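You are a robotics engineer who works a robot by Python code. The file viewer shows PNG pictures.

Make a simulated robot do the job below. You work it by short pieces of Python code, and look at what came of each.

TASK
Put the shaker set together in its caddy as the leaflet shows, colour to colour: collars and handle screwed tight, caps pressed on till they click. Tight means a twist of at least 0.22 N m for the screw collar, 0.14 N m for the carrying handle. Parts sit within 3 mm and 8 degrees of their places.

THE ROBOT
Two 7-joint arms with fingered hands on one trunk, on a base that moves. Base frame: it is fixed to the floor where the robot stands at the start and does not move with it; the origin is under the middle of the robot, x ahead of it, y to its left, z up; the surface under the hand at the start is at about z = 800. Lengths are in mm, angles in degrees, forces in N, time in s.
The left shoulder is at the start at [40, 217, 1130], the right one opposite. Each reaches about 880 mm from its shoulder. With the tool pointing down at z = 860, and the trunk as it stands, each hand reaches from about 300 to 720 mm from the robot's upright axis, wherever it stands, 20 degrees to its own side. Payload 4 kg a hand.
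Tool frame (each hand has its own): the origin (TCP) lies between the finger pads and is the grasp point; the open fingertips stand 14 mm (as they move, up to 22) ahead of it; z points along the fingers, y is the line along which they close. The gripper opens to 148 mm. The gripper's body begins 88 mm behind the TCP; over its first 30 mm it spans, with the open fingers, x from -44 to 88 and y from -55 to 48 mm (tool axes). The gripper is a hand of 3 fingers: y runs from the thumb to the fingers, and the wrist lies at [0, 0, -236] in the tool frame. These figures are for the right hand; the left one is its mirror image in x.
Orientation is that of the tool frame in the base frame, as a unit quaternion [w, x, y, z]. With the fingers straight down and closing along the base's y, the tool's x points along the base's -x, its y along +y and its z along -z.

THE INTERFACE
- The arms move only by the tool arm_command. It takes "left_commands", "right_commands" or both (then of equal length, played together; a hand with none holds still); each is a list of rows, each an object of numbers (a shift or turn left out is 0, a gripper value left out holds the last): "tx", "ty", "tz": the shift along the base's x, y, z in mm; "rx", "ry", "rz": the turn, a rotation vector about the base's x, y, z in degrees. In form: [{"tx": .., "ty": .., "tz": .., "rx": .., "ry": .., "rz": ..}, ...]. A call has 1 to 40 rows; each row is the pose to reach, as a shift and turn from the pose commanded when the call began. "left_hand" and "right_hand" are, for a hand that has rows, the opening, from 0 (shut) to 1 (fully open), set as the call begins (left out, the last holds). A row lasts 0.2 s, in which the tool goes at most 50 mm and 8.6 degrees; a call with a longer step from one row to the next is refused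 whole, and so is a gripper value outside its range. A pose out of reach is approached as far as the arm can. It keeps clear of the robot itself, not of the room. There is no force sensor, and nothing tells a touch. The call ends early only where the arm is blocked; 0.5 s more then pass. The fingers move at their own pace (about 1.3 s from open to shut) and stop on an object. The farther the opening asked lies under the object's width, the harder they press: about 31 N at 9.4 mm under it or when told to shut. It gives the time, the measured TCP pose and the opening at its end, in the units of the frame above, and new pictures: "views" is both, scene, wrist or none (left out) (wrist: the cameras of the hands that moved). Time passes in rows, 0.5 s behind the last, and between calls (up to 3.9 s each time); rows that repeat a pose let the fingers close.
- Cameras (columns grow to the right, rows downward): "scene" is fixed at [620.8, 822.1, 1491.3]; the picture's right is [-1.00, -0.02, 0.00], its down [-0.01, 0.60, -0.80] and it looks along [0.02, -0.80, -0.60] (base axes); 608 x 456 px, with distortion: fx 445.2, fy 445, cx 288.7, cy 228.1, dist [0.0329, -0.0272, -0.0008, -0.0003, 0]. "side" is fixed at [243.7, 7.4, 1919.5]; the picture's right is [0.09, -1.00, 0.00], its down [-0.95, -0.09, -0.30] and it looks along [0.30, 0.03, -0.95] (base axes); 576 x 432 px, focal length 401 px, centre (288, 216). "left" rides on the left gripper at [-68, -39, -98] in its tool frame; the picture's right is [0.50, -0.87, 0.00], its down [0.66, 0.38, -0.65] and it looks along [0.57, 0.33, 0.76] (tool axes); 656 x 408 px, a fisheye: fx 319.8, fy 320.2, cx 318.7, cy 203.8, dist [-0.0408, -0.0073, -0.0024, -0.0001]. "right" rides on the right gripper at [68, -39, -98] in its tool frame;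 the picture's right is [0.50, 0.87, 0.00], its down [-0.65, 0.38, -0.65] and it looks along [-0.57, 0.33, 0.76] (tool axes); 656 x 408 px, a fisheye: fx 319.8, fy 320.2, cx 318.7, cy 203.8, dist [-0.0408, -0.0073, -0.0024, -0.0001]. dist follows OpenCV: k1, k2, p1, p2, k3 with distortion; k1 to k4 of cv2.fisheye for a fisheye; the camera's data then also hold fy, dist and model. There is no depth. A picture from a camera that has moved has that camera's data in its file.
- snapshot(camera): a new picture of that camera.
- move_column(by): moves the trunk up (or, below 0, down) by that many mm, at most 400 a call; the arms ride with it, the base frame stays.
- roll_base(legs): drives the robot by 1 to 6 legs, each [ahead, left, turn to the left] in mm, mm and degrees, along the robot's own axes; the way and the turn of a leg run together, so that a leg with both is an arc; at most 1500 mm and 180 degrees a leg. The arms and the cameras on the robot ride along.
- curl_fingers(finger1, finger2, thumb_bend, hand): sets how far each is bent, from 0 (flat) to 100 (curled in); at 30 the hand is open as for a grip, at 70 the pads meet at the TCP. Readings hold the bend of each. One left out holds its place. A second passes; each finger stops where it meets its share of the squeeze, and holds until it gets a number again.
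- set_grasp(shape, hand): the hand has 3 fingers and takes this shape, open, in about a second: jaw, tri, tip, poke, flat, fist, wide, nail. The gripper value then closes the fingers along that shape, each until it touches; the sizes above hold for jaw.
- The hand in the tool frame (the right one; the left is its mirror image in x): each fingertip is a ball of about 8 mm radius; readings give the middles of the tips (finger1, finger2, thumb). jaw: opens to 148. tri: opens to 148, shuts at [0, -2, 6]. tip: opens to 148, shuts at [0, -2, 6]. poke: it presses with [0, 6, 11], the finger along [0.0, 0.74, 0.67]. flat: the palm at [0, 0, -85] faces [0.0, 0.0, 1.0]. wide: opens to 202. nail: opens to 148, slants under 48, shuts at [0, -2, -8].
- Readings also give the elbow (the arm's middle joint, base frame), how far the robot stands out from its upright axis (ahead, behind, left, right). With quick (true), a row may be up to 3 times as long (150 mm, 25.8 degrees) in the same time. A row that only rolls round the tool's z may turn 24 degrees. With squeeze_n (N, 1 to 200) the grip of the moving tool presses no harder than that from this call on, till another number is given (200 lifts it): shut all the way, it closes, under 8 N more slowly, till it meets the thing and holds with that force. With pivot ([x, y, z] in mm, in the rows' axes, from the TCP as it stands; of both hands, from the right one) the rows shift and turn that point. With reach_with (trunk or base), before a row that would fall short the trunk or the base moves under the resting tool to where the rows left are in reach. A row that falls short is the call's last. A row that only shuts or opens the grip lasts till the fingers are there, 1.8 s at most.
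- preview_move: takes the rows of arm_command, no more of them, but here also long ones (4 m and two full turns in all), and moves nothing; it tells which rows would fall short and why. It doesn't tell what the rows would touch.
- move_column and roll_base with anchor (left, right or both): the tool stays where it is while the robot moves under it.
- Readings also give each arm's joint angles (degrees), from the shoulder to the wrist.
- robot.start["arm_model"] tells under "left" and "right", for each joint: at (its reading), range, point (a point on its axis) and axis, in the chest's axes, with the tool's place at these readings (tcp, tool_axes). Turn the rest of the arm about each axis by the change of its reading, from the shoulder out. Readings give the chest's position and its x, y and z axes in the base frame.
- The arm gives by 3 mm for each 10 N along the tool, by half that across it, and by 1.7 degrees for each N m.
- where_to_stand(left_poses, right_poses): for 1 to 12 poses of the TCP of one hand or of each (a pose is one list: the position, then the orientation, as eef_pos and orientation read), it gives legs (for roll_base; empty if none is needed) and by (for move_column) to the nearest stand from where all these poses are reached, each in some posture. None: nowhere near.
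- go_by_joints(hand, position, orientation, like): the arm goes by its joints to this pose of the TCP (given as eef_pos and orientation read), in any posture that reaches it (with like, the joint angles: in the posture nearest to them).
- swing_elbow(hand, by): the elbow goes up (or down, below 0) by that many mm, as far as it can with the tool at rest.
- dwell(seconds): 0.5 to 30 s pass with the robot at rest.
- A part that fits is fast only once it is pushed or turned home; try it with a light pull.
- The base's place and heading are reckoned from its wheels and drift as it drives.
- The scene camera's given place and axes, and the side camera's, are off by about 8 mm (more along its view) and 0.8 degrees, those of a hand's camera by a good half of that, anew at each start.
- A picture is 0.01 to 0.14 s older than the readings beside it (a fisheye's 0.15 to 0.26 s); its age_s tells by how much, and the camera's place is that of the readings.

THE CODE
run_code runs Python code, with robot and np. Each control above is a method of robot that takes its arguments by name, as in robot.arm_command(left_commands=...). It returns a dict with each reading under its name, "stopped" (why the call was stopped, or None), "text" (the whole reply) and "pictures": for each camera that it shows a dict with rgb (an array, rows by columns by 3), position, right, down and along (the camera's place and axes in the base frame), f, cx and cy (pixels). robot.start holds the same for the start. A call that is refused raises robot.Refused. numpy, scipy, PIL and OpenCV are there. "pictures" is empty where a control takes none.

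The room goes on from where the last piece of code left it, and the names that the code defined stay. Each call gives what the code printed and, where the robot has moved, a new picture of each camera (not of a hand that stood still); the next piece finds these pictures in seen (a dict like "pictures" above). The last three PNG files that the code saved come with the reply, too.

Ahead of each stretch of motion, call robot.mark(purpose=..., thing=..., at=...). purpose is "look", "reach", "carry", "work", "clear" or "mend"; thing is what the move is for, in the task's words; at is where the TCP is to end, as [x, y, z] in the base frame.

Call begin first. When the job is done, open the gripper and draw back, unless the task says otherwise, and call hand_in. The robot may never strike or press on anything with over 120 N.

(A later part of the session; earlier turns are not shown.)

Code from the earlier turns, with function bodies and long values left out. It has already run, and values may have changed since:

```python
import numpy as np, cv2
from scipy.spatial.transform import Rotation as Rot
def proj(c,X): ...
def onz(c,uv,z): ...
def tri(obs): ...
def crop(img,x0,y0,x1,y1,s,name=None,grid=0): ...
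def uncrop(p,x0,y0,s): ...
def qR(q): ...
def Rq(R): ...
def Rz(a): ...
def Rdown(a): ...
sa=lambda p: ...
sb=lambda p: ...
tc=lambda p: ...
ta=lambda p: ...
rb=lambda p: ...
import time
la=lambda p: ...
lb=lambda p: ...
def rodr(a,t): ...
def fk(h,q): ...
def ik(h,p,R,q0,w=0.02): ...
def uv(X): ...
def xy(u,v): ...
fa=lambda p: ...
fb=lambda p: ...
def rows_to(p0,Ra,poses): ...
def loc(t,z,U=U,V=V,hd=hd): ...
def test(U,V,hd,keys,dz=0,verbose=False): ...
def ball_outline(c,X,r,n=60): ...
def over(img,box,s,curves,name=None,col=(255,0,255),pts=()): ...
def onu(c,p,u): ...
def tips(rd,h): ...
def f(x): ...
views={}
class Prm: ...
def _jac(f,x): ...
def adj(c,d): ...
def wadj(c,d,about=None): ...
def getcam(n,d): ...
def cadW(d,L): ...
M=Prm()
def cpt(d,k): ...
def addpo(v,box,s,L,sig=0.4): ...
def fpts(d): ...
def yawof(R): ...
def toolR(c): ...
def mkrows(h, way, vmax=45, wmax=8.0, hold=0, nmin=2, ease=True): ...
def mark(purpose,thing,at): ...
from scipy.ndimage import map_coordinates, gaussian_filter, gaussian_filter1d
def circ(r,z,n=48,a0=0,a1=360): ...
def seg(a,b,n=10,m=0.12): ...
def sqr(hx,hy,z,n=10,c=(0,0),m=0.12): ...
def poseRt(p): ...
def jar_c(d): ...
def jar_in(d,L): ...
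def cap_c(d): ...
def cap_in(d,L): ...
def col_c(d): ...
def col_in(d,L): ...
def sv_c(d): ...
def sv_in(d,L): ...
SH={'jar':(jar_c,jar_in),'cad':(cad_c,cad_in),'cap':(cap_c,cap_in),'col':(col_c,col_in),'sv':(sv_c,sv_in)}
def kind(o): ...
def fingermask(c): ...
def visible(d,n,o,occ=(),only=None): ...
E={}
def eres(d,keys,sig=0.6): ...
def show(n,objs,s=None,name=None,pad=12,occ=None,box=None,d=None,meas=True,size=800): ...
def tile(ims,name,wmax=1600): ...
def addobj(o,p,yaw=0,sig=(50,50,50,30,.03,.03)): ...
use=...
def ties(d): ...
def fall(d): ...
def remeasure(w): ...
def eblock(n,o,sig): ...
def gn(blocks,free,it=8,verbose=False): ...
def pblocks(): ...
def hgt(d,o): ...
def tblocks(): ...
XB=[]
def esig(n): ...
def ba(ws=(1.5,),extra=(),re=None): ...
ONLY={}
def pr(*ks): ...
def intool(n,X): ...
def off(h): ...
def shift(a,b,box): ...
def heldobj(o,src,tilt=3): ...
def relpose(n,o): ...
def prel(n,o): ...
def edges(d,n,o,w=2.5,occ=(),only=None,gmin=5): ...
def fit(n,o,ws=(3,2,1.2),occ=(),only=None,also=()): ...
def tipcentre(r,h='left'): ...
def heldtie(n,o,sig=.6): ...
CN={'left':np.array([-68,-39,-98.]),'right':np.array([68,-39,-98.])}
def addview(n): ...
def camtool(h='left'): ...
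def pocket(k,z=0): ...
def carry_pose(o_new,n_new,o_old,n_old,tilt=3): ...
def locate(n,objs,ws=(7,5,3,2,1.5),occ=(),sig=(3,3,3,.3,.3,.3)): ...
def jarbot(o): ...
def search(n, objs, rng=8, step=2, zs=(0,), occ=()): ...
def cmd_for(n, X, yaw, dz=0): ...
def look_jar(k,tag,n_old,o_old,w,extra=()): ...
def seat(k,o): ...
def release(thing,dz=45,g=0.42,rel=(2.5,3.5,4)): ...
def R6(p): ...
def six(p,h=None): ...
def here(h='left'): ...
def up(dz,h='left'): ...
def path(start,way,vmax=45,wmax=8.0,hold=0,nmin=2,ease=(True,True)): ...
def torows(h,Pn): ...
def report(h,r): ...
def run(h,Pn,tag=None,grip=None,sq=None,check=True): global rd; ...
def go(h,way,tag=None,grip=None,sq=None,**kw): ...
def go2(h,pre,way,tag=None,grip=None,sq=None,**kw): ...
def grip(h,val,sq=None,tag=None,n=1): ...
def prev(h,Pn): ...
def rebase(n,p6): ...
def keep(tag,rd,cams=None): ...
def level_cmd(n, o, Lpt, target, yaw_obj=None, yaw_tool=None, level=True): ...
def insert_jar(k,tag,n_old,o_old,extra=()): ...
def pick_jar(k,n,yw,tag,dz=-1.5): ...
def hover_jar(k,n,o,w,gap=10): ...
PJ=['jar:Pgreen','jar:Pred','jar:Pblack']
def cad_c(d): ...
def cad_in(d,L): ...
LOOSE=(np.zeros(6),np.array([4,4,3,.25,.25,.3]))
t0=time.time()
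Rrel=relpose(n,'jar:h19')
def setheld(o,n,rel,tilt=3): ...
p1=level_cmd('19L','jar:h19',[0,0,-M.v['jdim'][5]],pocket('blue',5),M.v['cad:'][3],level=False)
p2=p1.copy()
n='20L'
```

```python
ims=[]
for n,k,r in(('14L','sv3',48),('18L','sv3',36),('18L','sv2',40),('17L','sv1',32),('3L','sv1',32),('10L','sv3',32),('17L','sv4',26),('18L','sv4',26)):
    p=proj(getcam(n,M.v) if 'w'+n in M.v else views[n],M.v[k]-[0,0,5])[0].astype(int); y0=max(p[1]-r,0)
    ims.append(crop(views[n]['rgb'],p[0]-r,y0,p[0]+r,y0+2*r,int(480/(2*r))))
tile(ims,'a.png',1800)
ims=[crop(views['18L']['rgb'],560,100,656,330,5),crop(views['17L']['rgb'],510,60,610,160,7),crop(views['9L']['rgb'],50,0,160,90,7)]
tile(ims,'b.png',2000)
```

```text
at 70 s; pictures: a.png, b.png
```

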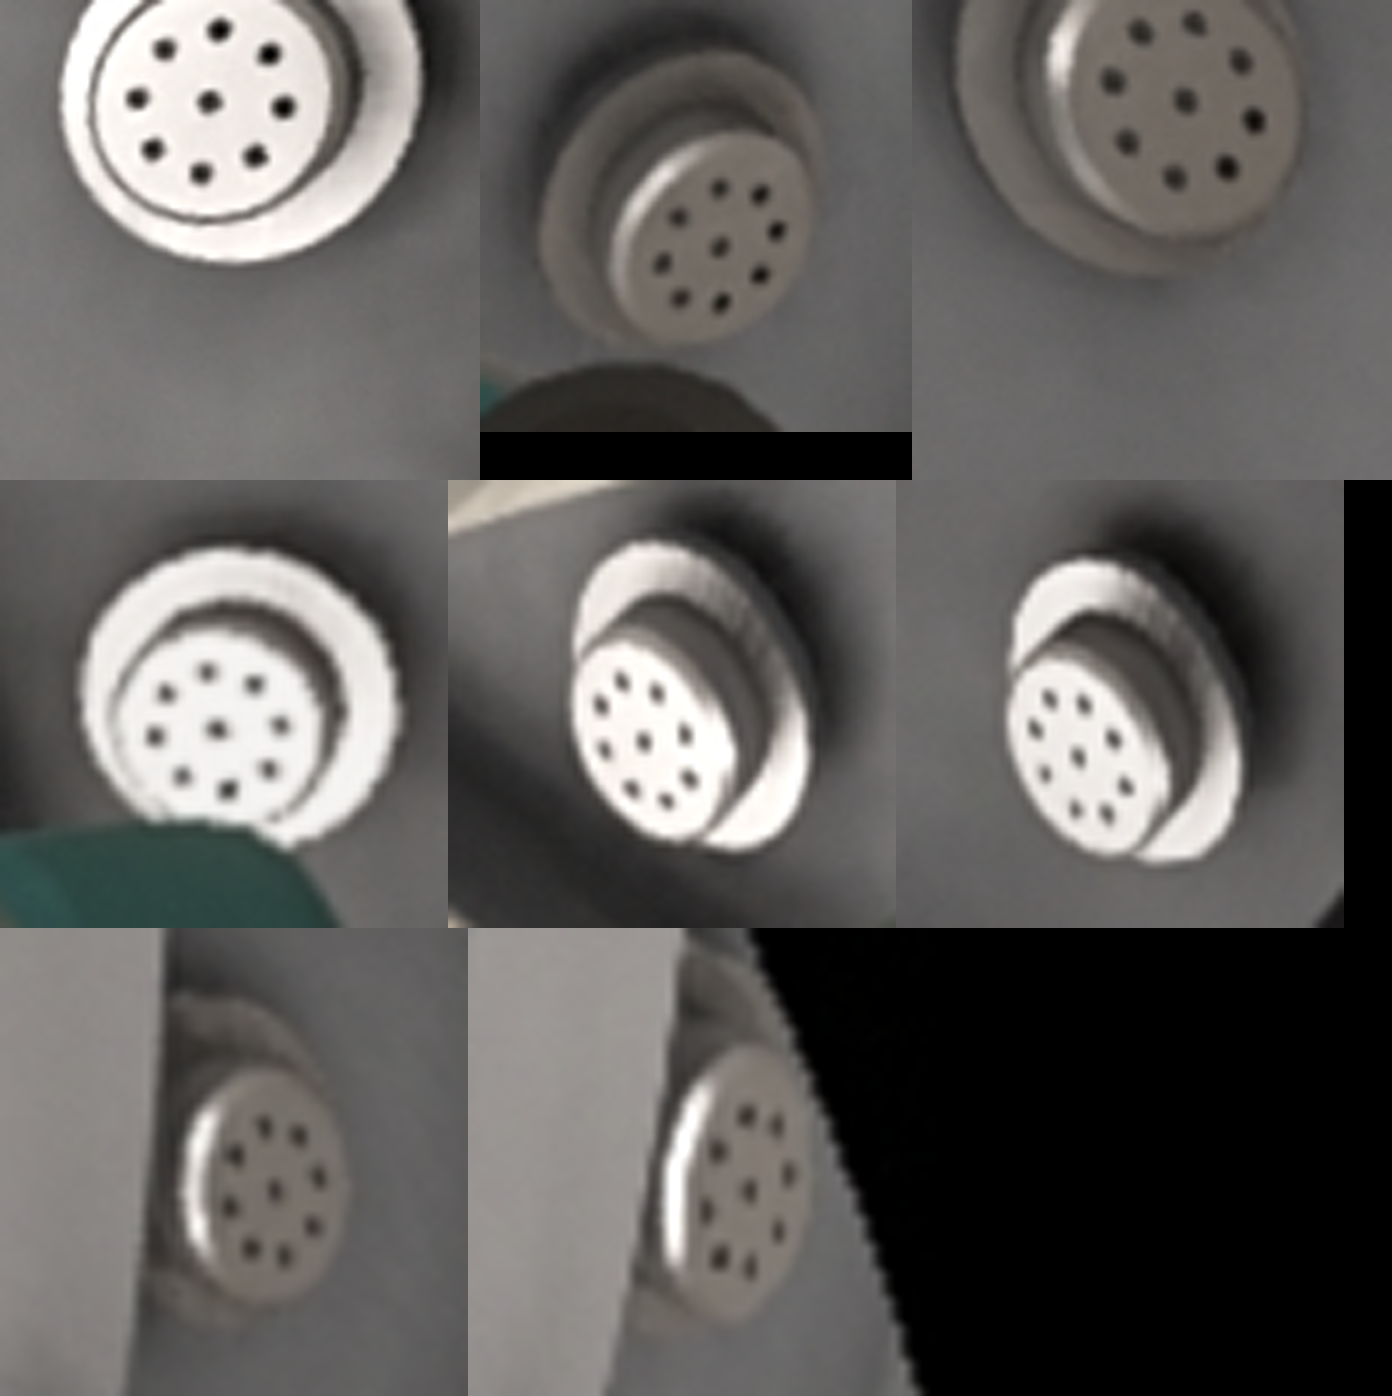

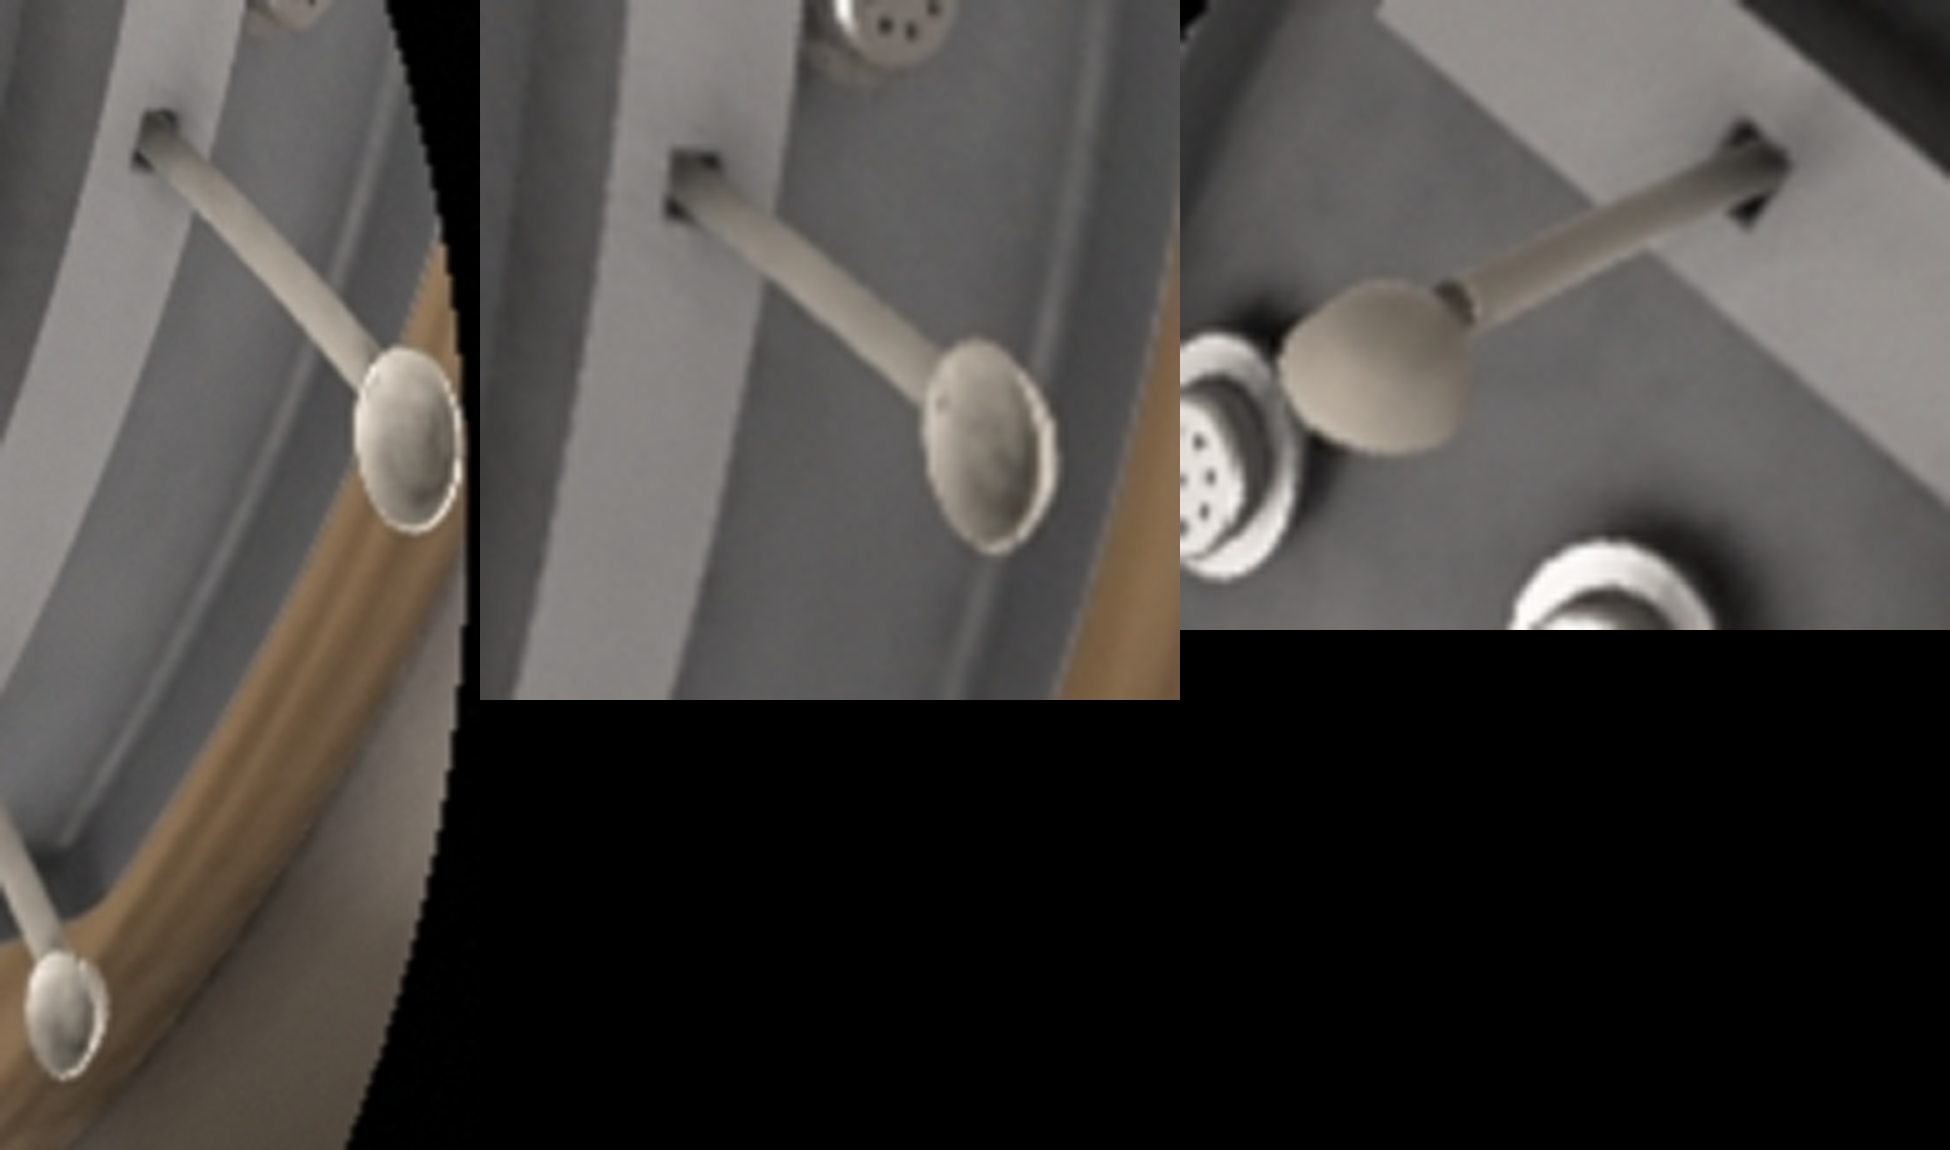

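```python
from scipy.ndimage import gaussian_laplace, maximum_filter
def blobs(n,X,rad=11):
    c=getcam(n,M.v); p=proj(c,X)[0]; sc=c['f']/np.linalg.norm(X-c['position']); r=int(rad*sc*1.5)+6
    x0,y0=max(int(p[0])-r,0),max(int(p[1])-r,0); g=views[n]['rgb'][y0:int(p[1])+r,x0:int(p[0])+r].astype(float).mean(2)
    g=cv2.resize(np.log(g+15),None,fx=4,fy=4,interpolation=cv2.INTER_CUBIC); s=max(0.75*sc,1.0)*4
    a=gaussian_filter(g,s,order=(0,2)); b=gaussian_filter(g,s,order=(2,0)); d_=gaussian_filter(g,s,order=(1,1))
    lam=((a+b)/2-np.sqrt(((a-b)/2)**2+d_**2))*s*s
    yy,xx=np.where((lam==maximum_filter(lam,9))&(lam>0.025)); o=np.argsort(-lam[yy,xx])[:14]
    return np.c_[(xx[o]+.5)/4-.5+x0,(yy[o]+.5)/4-.5+y0]
def holesL(d): t=np.radians(np.arange(8)*45); return np.vstack([[0,0,0],np.c_[np.cos(t),np.sin(t),0*t]*d['svdim'][4]])
HO={}
def findholes(n,o):
    c=getcam(n,M.v); B=blobs(n,M.v[o][:3]); W=onz(c,B,M.v[o][2]).reshape(-1,3)[:,:2]; rh=M.v['svdim'][4]; best=(-1e9,)
    for i in range(len(W)):
        dv=W-W[i]; rr=np.linalg.norm(dv,axis=1); m=np.abs(rr-rh)<1.3
        sc=m.sum()-0.05*np.linalg.norm(W[i]-M.v[o][:2])
        if sc>best[0]: best=(sc,i,m)
    _,i,m=best; an=np.arctan2(*(W[m]-W[i]).T[::-1]); ph=np.degrees(np.angle(np.exp(8j*an).sum())/8)
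    if not any(k[1]==o for k in HO if k[0]!=n): M.v[o][3]=ph
    ph+=45*np.round((M.v[o][3]-ph)/45); k=np.round((np.degrees(an)-ph)/45); ok=np.abs(np.degrees(an)-ph-45*k)<10
    HO[n,o]=(np.r_[0,1+k[ok].astype(int)%8],np.vstack([B[i],B[m][ok]])); return W[i],ok.sum()
def hblock(n,o,sig=.35):
    i,p=HO[n,o]
    def f(d):
        R,t=poseRt(d[o]); return ((proj(getcam(n,d),holesL(d)[i]@R.T+t)-p)/sig).ravel()
    return f,[o,'d'+views[n]['cam'],'w'+n,'svdim'],True
M.add('svdim',[19,8.5,12.5,8,7.2],[3]*5)
def sv_c(d):
    rf,hf,rd_,hd_=d['svdim'][:4]; return {'fl':circ(rf,-hf)+('all',)}
SH['sv']=(sv_c,sv_in)
for n,L in(('10L',['jar:blue','col:blue','cap:black']),('14L',['jar:blue','col:red','col:blue']),('18L',[])):
    if 'col:red' in L: ONLY[n,'col:red']=['in','bead','sh']
    ONLY[n,'cap:black']=['top']; M.prior['w'+n]=LOOSE
    M.v['w'+n]=M.v['w'+{'10L':'9L','14L':'13L','18L':'17L'}[n]]+[0,0,1.8,0,0,0]; use[n]=L
for i in(1,2,3,4): addobj('sv:%d'%i,M.v['sv%d'%i])
for n,L in {'17L':[1,3,2,4],'18L':[2,3],'14L':[3],'13L':[3],'9L':[3,2],'10L':[3],'2L':[1],'3L':[1],'5L':[1]}.items():
    for i in L:
        try: print(n,i,findholes(n,'sv:%d'%i),M.v['sv:%d'%i][:4])
        except Exception as e: print(n,i,e)
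```

```text
17L 1 (array([680.61, 389.65]), np.int64(8)) [681.14 389.44 817.72  10.46]
17L 3 (array([842.61, 278.42]), np.int64(8)) [842.49 279.19 817.51 -14.36]
17L 2 (array([864.15, 360.9 ]), np.int64(5)) [863.55 360.44 817.56   9.6 ]
17L 4 (array([967.18, 268.97]), np.int64(8)) [965.76 269.44 817.46  -6.18]
18L 2 (array([865.42, 361.42]), np.int64(8)) [863.55 360.44 817.56   9.6 ]
18L 3 (array([843.68, 278.31]), np.int64(8)) [842.49 279.19 817.51 -14.36]
14L 3 (array([842.9 , 280.74]), np.int64(8)) [842.49 279.19 817.51 -14.36]
13L 3 (array([841.88, 279.95]), np.int64(7)) [842.49 279.19 817.51 -14.36]
9L 3 (array([840.97, 280.69]), np.int64(8)) [842.49 279.19 817.51 -14.36]
9L 2 (array([862.78, 363.  ]), np.int64(8)) [863.55 360.44 817.56   9.6 ]
10L 3 (array([840.67, 281.57]), np.int64(8)) [842.49 279.19 817.51 -14.36]
2L 1 (array([680.73, 390.66]), np.int64(8)) [681.14 389.44 817.72  10.46]
3L 1 (array([680.45, 391.17]), np.int64(8)) [681.14 389.44 817.72  10.46]
5L 1 (array([680.45, 391.13]), np.int64(8)) [681.14 389.44 817.72  10.46]
at 70 s; pictures: none, as the robot has not moved
```

```python
for (n,o) in HO:
    XB.append(hblock(n,o)); 
    if o not in use[n] and (n,o) not in(('17L','sv:4'),('17L','sv:2'),('17L','sv:3'),('18L','sv:2')): use[n].append(o)
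SV=['sv:%d'%i for i in(1,2,3,4)]
XB.append((lambda d:np.diff([d[k][2] for k in SV])/.1,SV,False))
for i in(1,2,3,4): XB.append((lambda d,i=i:(d['sv:%d'%i][:3]-d['sv%d'%i])/.3,['sv:%d'%i,'sv%d'%i],False))
for n,o in(('10L','jar:h10'),('14L','jar:h14'),('18L','jar:h18')): pass
B=[hblock(n,o) for n,o in HO]+XB[-5:]; gn(B,SV+['svdim','w10L','w14L','w18L'],6); pr('svdim',*SV)
t0=time.time(); print(ba((2.5,1.5),re=['17L','18L','14L','13L','9L','10L','2L','3L','5L']),time.time()-t0)
pr('dleft','svdim','floor',*SV,'w10L','w14L','w18L','w17L','w13L','w9L')
tile([show(n,[o],size=480) for n,o in(('14L','sv:3'),('18L','sv:3'),('17L','sv:1'),('3L','sv:1'),('10L','sv:3'),('17L','sv:4'))],'a.png')
```

```text
svdim [19.    8.5  12.5   8.    7.43] [3.   3.   3.   3.   0.04]
sv:1 [681.03 389.93 818.51  10.99   0.     0.  ] [0.08 0.1  0.11 0.58 0.03 0.03]
sv:2 [863.6  360.79 818.44   9.78   0.    -0.  ] [0.11 0.18 0.11 0.57 0.03 0.03]
sv:3 [842.36 279.14 818.39 -14.58   0.     0.  ] [0.09 0.11 0.11 0.38 0.03 0.03]
sv:4 [966.19 269.47 818.33  -6.04  -0.    -0.  ] [0.18 0.14 0.13 1.22 0.03 0.03]
1303.0588251888557 48.818390130996704
dleft [ 1.48  1.07  4.42  0.69 -0.32  0.24] [0.29 0.54 0.61 0.06 0.07 0.08]
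svdim [18.98  8.15 12.5   8.    7.44] [0.05 0.1  3.   3.   0.03]
floor [803.74] [0.61]
sv:1 [681.47 389.58 819.21  10.85  -0.     0.  ] [0.8  0.82 0.63 0.5  0.03 0.03]
sv:2 [863.86 361.15 819.19   9.51   0.    -0.  ] [0.86 0.87 0.63 0.51 0.03 0.03]
sv:3 [842.34 279.49 819.23 -14.47   0.     0.  ] [0.78 0.78 0.63 0.34 0.03 0.03]
sv:4 [965.71 269.88 819.22  -6.11  -0.    -0.  ] [0.92 0.88 0.63 1.15 0.03 0.03]
w10L [ 1.34  3.06 -0.02 -0.02  0.03  0.01] [0.7  0.88 0.68 0.08 0.11 0.11]
w14L [-0.68  2.3   0.92 -0.01  0.06  0.15] [0.7  0.7  0.59 0.07 0.15 0.07]
w18L [-0.25  1.93  0.35  0.04 -0.01 -0.11] [0.85 0.86 0.83 0.22 0.24 0.16]
w17L [ 0.63  2.85 -1.44 -0.13  0.03 -0.11] [0.78 0.79 0.57 0.07 0.08 0.07]
w13L [ 0.73  2.93 -0.57  0.05  0.1   0.15] [0.71 0.72 0.56 0.07 0.09 0.07]
w9L [ 1.5   3.03 -1.79 -0.02  0.14 -0.02] [0.7  0.73 0.57 0.07 0.07 0.07]
at 70 s; pictures: a.png
```

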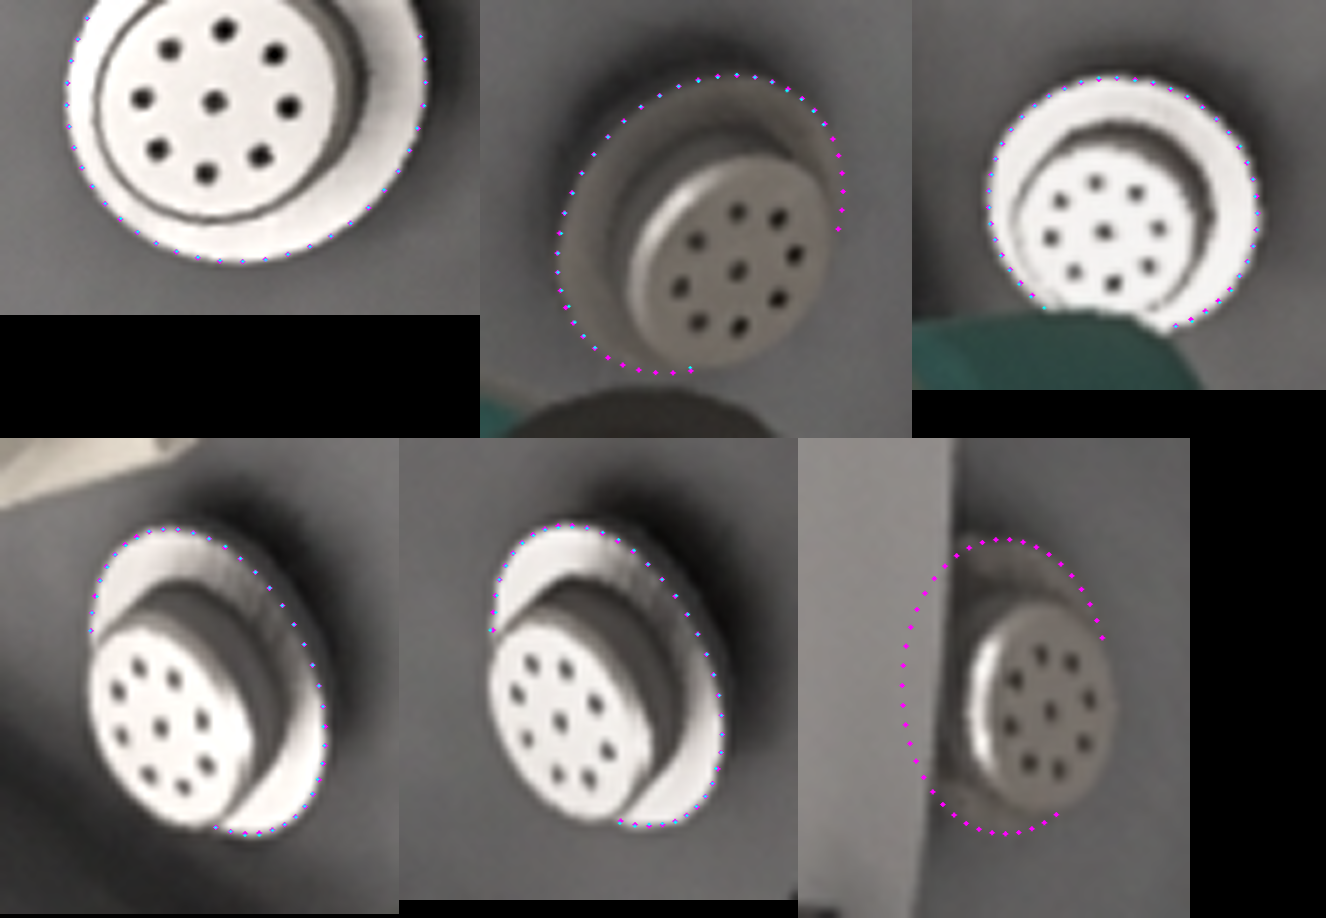

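```python
def fingerplane(n,az,offs,name=None,s=5):
    c=getcam(n,M.v); w=M.v['w'+n]; Rt=Rot.from_rotvec(np.radians(w[3:])).as_matrix()@toolR(views[n]); p0_=np.array(views[n]['rd']['left_eef_pos'])+w[:3]
    e=np.array([np.cos(np.radians(az)),np.sin(np.radians(az)),0]); nn=np.array([-e[1],e[0],0]); nn*=np.sign(nn@CN['left'])
    rr,zz=np.meshgrid(np.arange(0,100,1/s),np.arange(-90,25,1/s))
    X=(rr[...,None]*e+zz[...,None]*np.array([0,0,1.])+offs*nn).reshape(-1,3)@Rt.T+p0_
    p=proj(c,X).reshape(*rr.shape,2).astype(np.float32); im=cv2.remap(views[n]['rgb'],p[...,0],p[...,1],cv2.INTER_CUBIC)
    im=np.clip(im*1.5,0,255).astype(np.uint8)
    for r in range(0,100,10): cv2.line(im,(r*s,0),(r*s,im.shape[0]),(255,255,0),1); cv2.putText(im,str(r),(r*s+2,12),0,.4,(255,255,0))
    for z in range(-90,25,10): cv2.line(im,(0,(z+90)*s),(im.shape[1],(z+90)*s),(255,255,0),1); cv2.putText(im,str(z),(2,(z+90)*s-2),0,.4,(255,255,0))
    return im
tile([fingerplane('19L',150,10),fingerplane('19L',150,0),fingerplane('19L',-90,10),fingerplane('17L',150,10),fingerplane('17L',150,0),fingerplane('17L',-90,10)],'a.png',1600)
c=getcam('17L',M.v)
crop(views['17L']['rgb'],500,0,620,190,7,'b.png');
```

```text
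at 70 s; pictures: a.png, b.png
```

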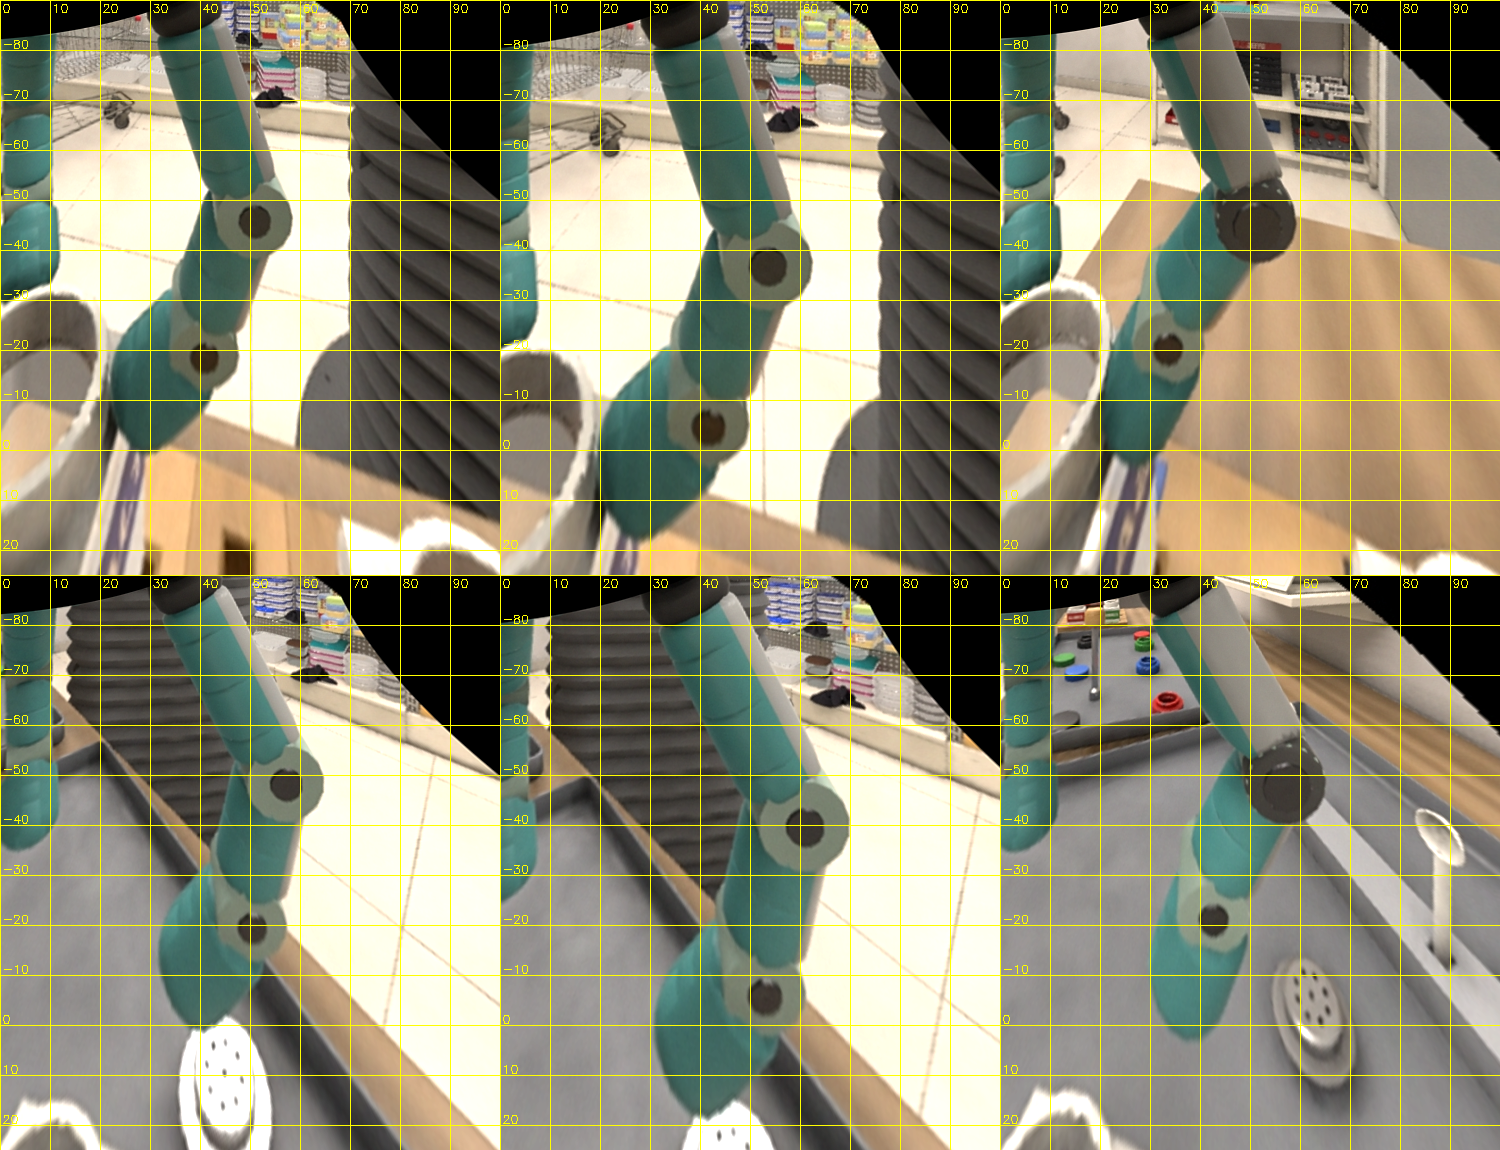

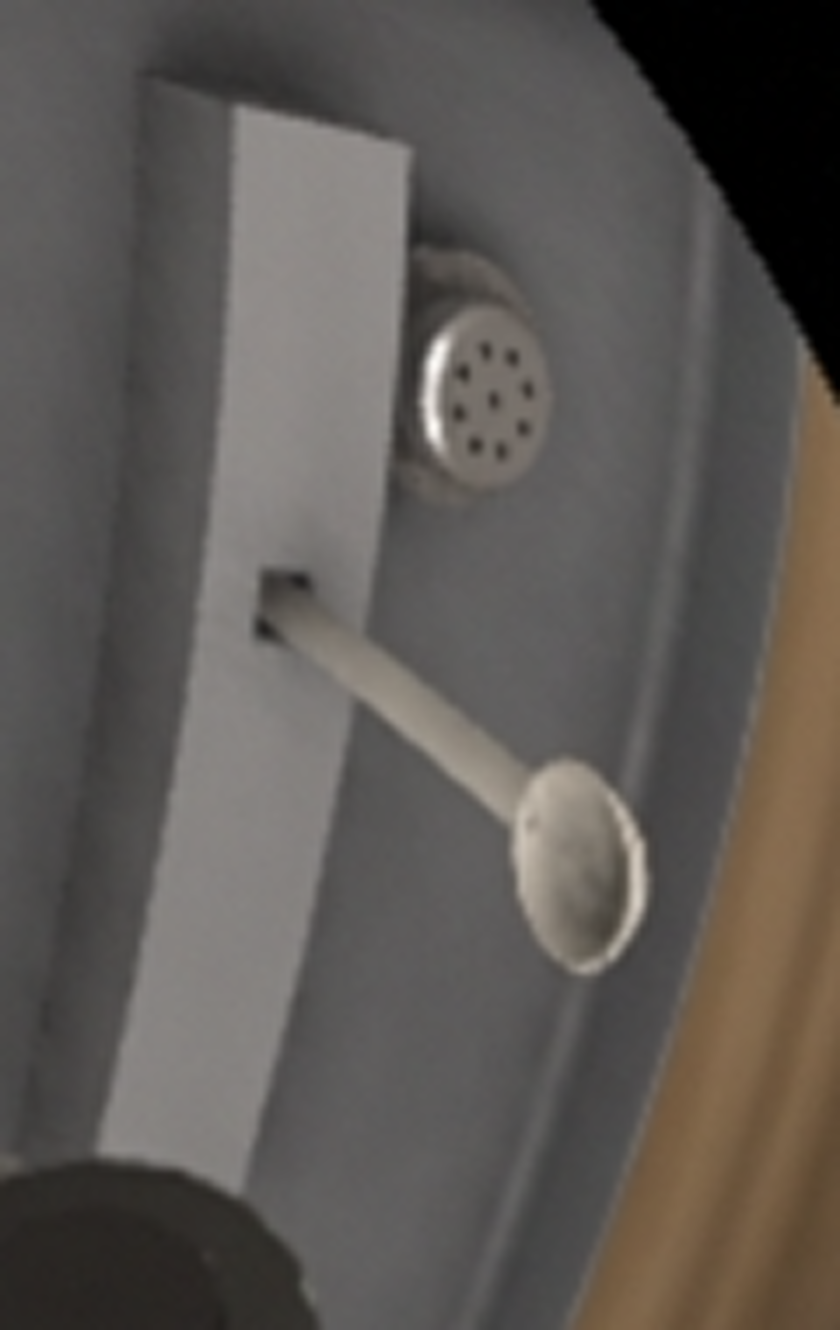

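```python
c17=getcam('17L',M.v); u17=lambda p:uncrop(p,500,0,7); Sc=getcam('0S',M.v); Tc=getcam('0T',M.v)
X1,e1=tri([(c17,u17((412,148))),(Sc,sa((236,491))),(Tc,tc((556,288)))]); X2,e2=tri([(c17,u17((233,103))),(Sc,sa((285,517))),(Tc,tc((521,330)))]); print(X1,e1,X2,e2)
zr=(X1[2]+X2[2])/2
A=onz(c17,[u17(p) for p in[(412,148),(405,300),(388,500),(345,780),(243,1190)]],zr); print(A)
dv=A[-1,:2]-A[0,:2]; dv/=np.linalg.norm(dv); nr=np.array([-dv[1],dv[0]]); print('rack dir',np.degrees(np.arctan2(dv[1],dv[0])),'sv4 dist',(M.v['sv:4'][:2]-A[:,:2])@nr,'along',(M.v['sv:4'][:2]-A[0,:2])@dv,'sv3',(M.v['sv:3'][:2]-A[0,:2])@nr)
T1=[tri([(Sc,sa(a)),(Tc,tc(b))]) for a,b in(((38,465),(615,138)),((500,80),(1108,420)),((785,893),(120,735)))]; print(T1)
T2=[tri([(Sc,sb(a)),(Tc,ta(b))]) for a,b in(((62,604),(210,78)),((435,205),(843,378)),((945,318),(622,868)))]; print(T2)
def lin(c,px,z): A=onz(c,px,z)[:,:2]; m=A.mean(0); d_=np.linalg.svd(A-m)[2][0]; return m,np.array([-d_[1],d_[0]])
crop(views['17L']['rgb'],130,0,300,290,4,'a.png'); crop(views['1L']['rgb'],110,0,390,260,4,'b.png');
```

```text
[959.31 310.51 823.9 ] [0.7164337412673432, 1.0855465274443743, 0.36439590174260844] [932.6  324.6  824.14] [0.36681708648720684, 0.8826910745072286, 0.5475121671533989]
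[[960.08 310.15 824.02]
 [950.57 291.85 824.02]
 [938.25 267.26 824.02]
 [919.8  231.22 824.02]
 [888.26 171.76 824.02]]
rack dir -117.42897648287926 sv4 dist [23.55 23.56 23.17 22.94 23.55] along 33.148299742496 sv3 -90.3801967964994
[(array([1056.05,  294.49,  818.97]), [0.5874287861567237, 0.5839291872043948]), (array([910.46,  20.54, 823.49]), [0.06266078668833978, 0.05137054091632878]), (array([692.6 , 484.83, 821.33]), [0.5028307150010689, 0.5033267244555187])]
[(array([823.67,  21.09, 823.36]), [0.21070424430074278, 0.20964731113937043]), (array([ 666.15, -351.94,  827.71]), [1.1277757016692138, 1.1283723130823662]), (array([ 379.63, -234.68,  827.22]), [1.195669502287322, 1.1964942302494066])]
at 70 s; pictures: a.png, b.png
```

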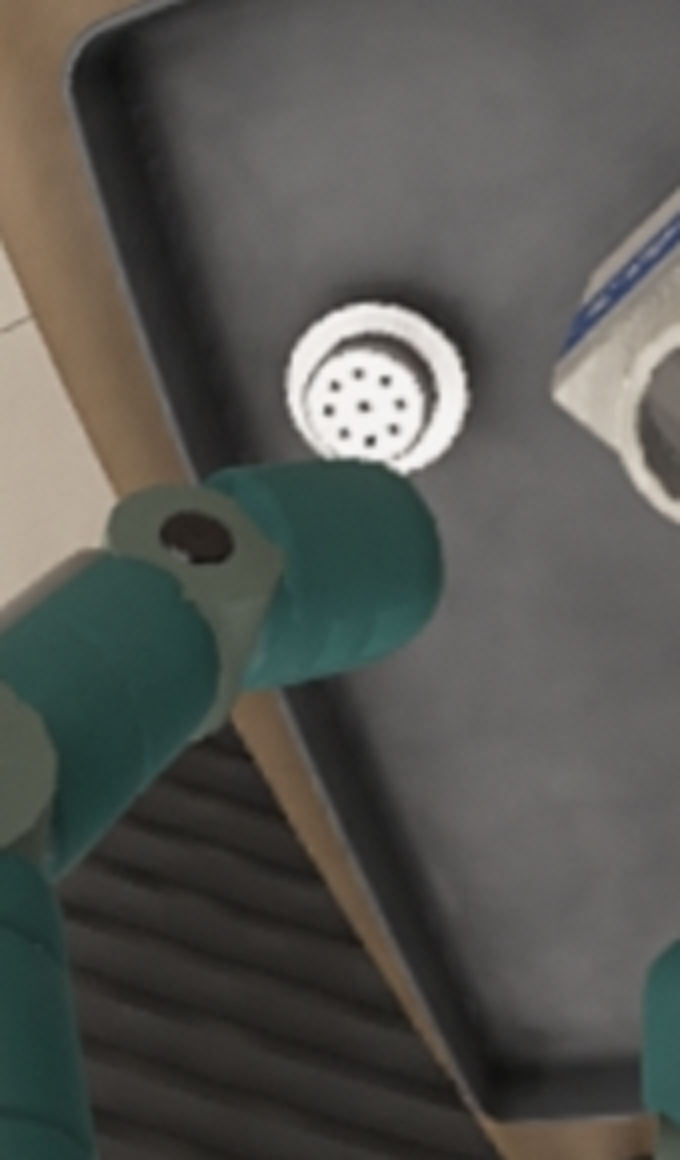

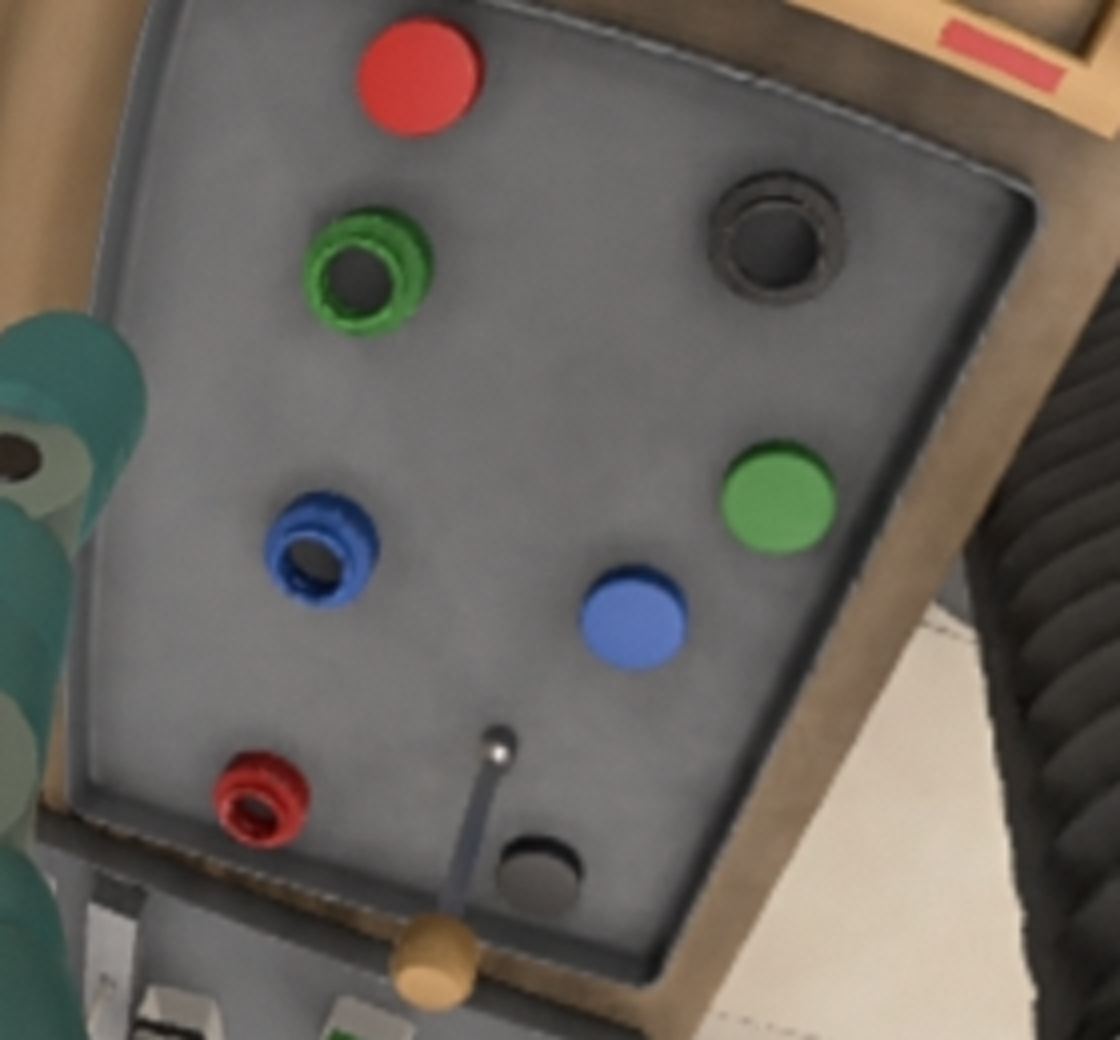

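```python
def release(thing,dz=45,g=0.42,rel=(2.5,3.5,4),extra=()):
    mark('clear',thing,up(dz)); go2('left',[up(a) for a in rel],[up(dz)],grip=g,vmax=25)
release('blue jar',rel=(1.5,2.5,3.5))
M.add('jar:Pblue',[*pocket('blue',M.v['jdim'][5]-18.1),M.v['cad:'][3],0,0],[1,1,1,1,.1,.1]); PJ.append('jar:Pblue')
g=M.v['sv:3']; yw=100; t=np.r_[g[:2]-[0.3,2.5],868]
way=[(*xy(570,-60),960,58),(*xy(665,230),975,76),(*xy(660,480),945,93),(t[0],t[1],905,yw),(*t,yw)]
mark('reach','sieve',[g[0],g[1],818])
go('left',way,tag='21',grip=0.35)
M.v['w21L'][:3]=[0.3,2.5,0]
print(findholes('21L','sv:3'))
crop(views['21L']['rgb'],180,30,450,280,4,'a.png');
```

```text
t 72.0 stop None cmd [ 341.91 -407.81  929.25   49.98    0.      0.  ] err [2.39 0.81 0.85] rot err [ 0.05 -0.1  -0.08] gap 62.4
   q [88.8, -3.9, -78.9, 68.7, -138.9, 124.2, 49.0] tips [[-33.3, 19.1, 4.8], [34.1, 20.4, 6.0], [-0.4, -39.2, 6.3]] elbow [505.2, -178.7, 1122.9]
t 77.7 stop None cmd [842.04 276.99 868.   100.     0.     0.  ] err [ 0.56  1.01 -0.4 ] rot err [-0.34  0.13 -0.02] gap 50.9
   q [93.3, 114.6, -95.0, 95.4, -125.1, 106.5, 17.5] tips [[-28.7, 17.2, 6.0], [29.0, 17.5, 6.1], [-0.9, -34.3, 6.0]] elbow [610.8, 442.7, 1113.8]
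(array([843.37, 277.1 ]), np.int64(8))
at 78 s; pictures: scene, left, side, a.png
```

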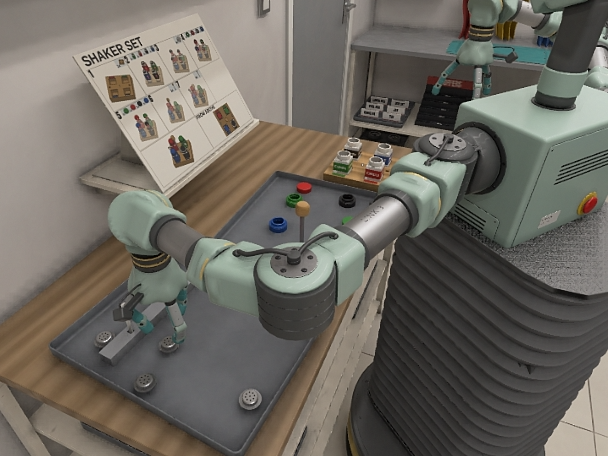

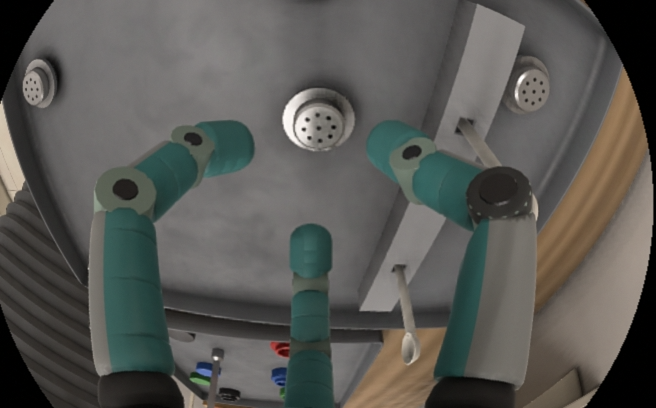

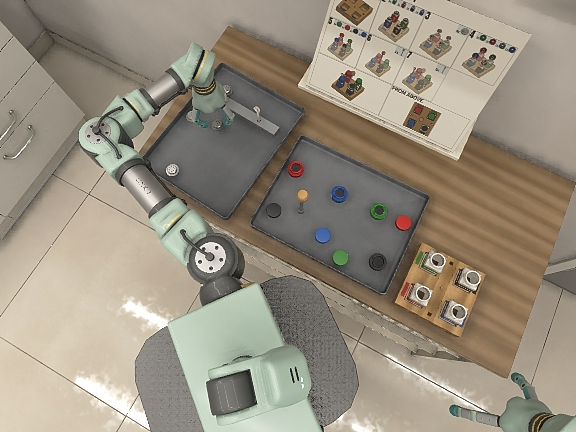

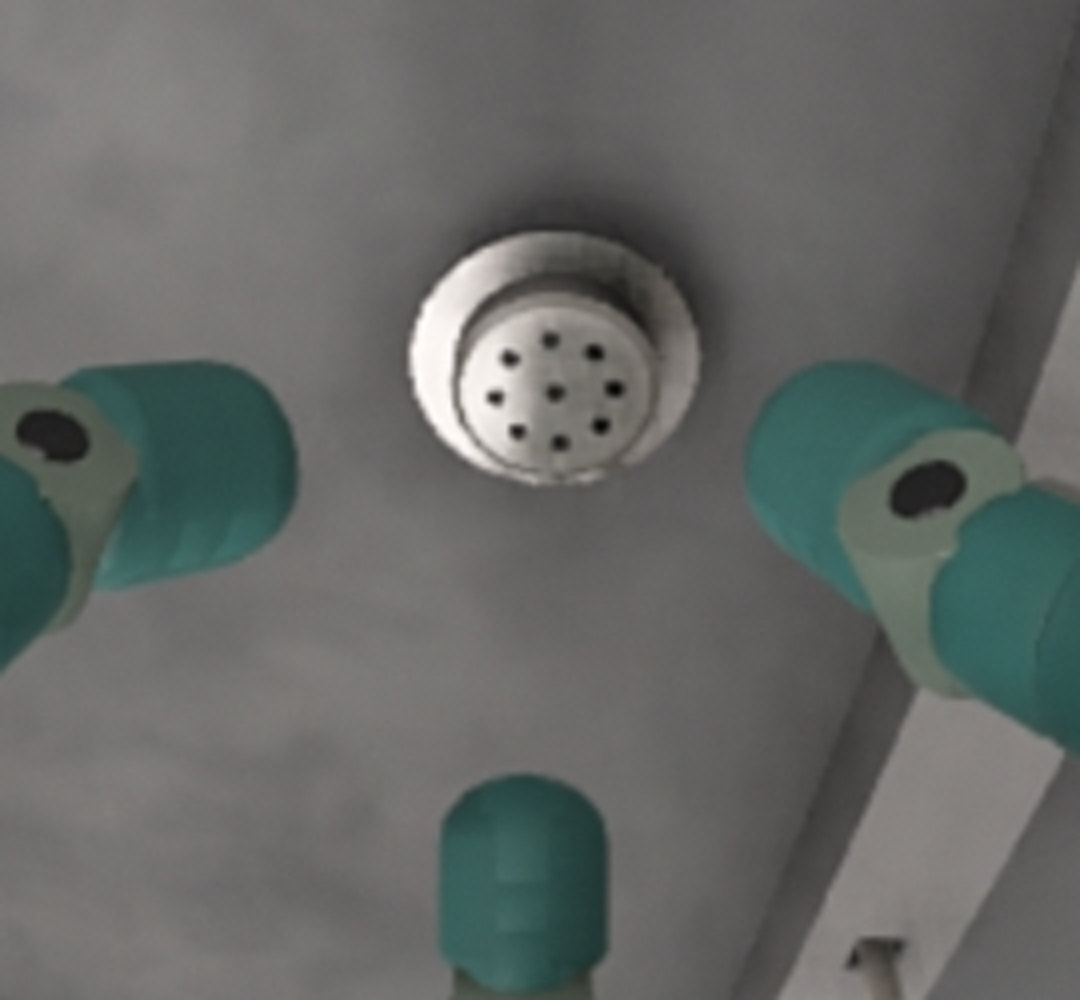

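```python
def locate_sv(n,objs,sig=(4,4,3,.25,.25,.3),eo=None):
    M.prior['w'+n]=(np.zeros(6),np.array(sig))
    for o in objs: findholes(n,o)
    gn([hblock(n,o) for o in objs],['w'+n],10)
    eo=objs[:1] if eo is None else eo
    for w in(2,1.2):
        for o in eo: E[n,o]=edges(M.v,n,o,w,only=ONLY.get((n,o)))
        gn([hblock(n,o) for o in objs]+[eblock(n,o,.8) for o in eo if E[n,o]],['w'+n],10)
    pr('w'+n); print([np.abs(hblock(n,o)[0](M.v)*.35).mean().round(2) for o in objs])
locate_sv('21L',['sv:3','sv:4','sv:1']); prel('21L','sv:3')
g=M.v['sv:3']; t=cmd_for('21L',[g[0],g[1],M.v['floor'][0]+14.3],100,-1.8); print(t)
go('left',[(t[0],t[1],845,100),(t[0],t[1],t[2]+5,100),(*t,100)],vmax=16,tag='22',hold=1)
M.v['w22L']=M.v['w21L']+[0,0,1.8,0,0,0]; locate_sv('22L',['sv:3','sv:4']); prel('22L','sv:3')
crop(views['22L']['rgb'],180,70,450,300,4,'a.png');
```

```text
w21L [-0.99  4.33 -1.11 -0.05  0.03 -0.  ] [0.1  0.15 0.12 0.14 0.07 0.03]
[np.float64(0.16), np.float64(0.1), np.float64(0.1)]
in tool [ 2.   -0.99 47.65] axis [ 0.04  0.04 -0.  ] yaw -114.47
[843.34 275.16 817.35]
t 79.2 stop None cmd [843.34 275.16 817.35 100.     0.     0.  ] err [1.56 2.64 1.35] rot err [-0.25  0.06 -0.02] gap 50.9
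   q [96.8, 113.7, -105.1, 93.9, -122.8, 97.3, 21.5] tips [[-28.7, 17.2, 6.0], [29.0, 17.5, 6.1], [-0.9, -34.3, 6.0]] elbow [615.5, 437.2, 1099.8]
w22L [-1.35  4.3   0.89 -0.07  0.11 -0.04] [0.08 0.15 0.21 0.22 0.12 0.09]
[np.float64(0.18), np.float64(0.12)]
in tool [ 0.03 -0.35 -0.99] axis [ 0.05  0.12 -0.  ] yaw -114.43
at 79 s; pictures: scene, left, side, a.png
```

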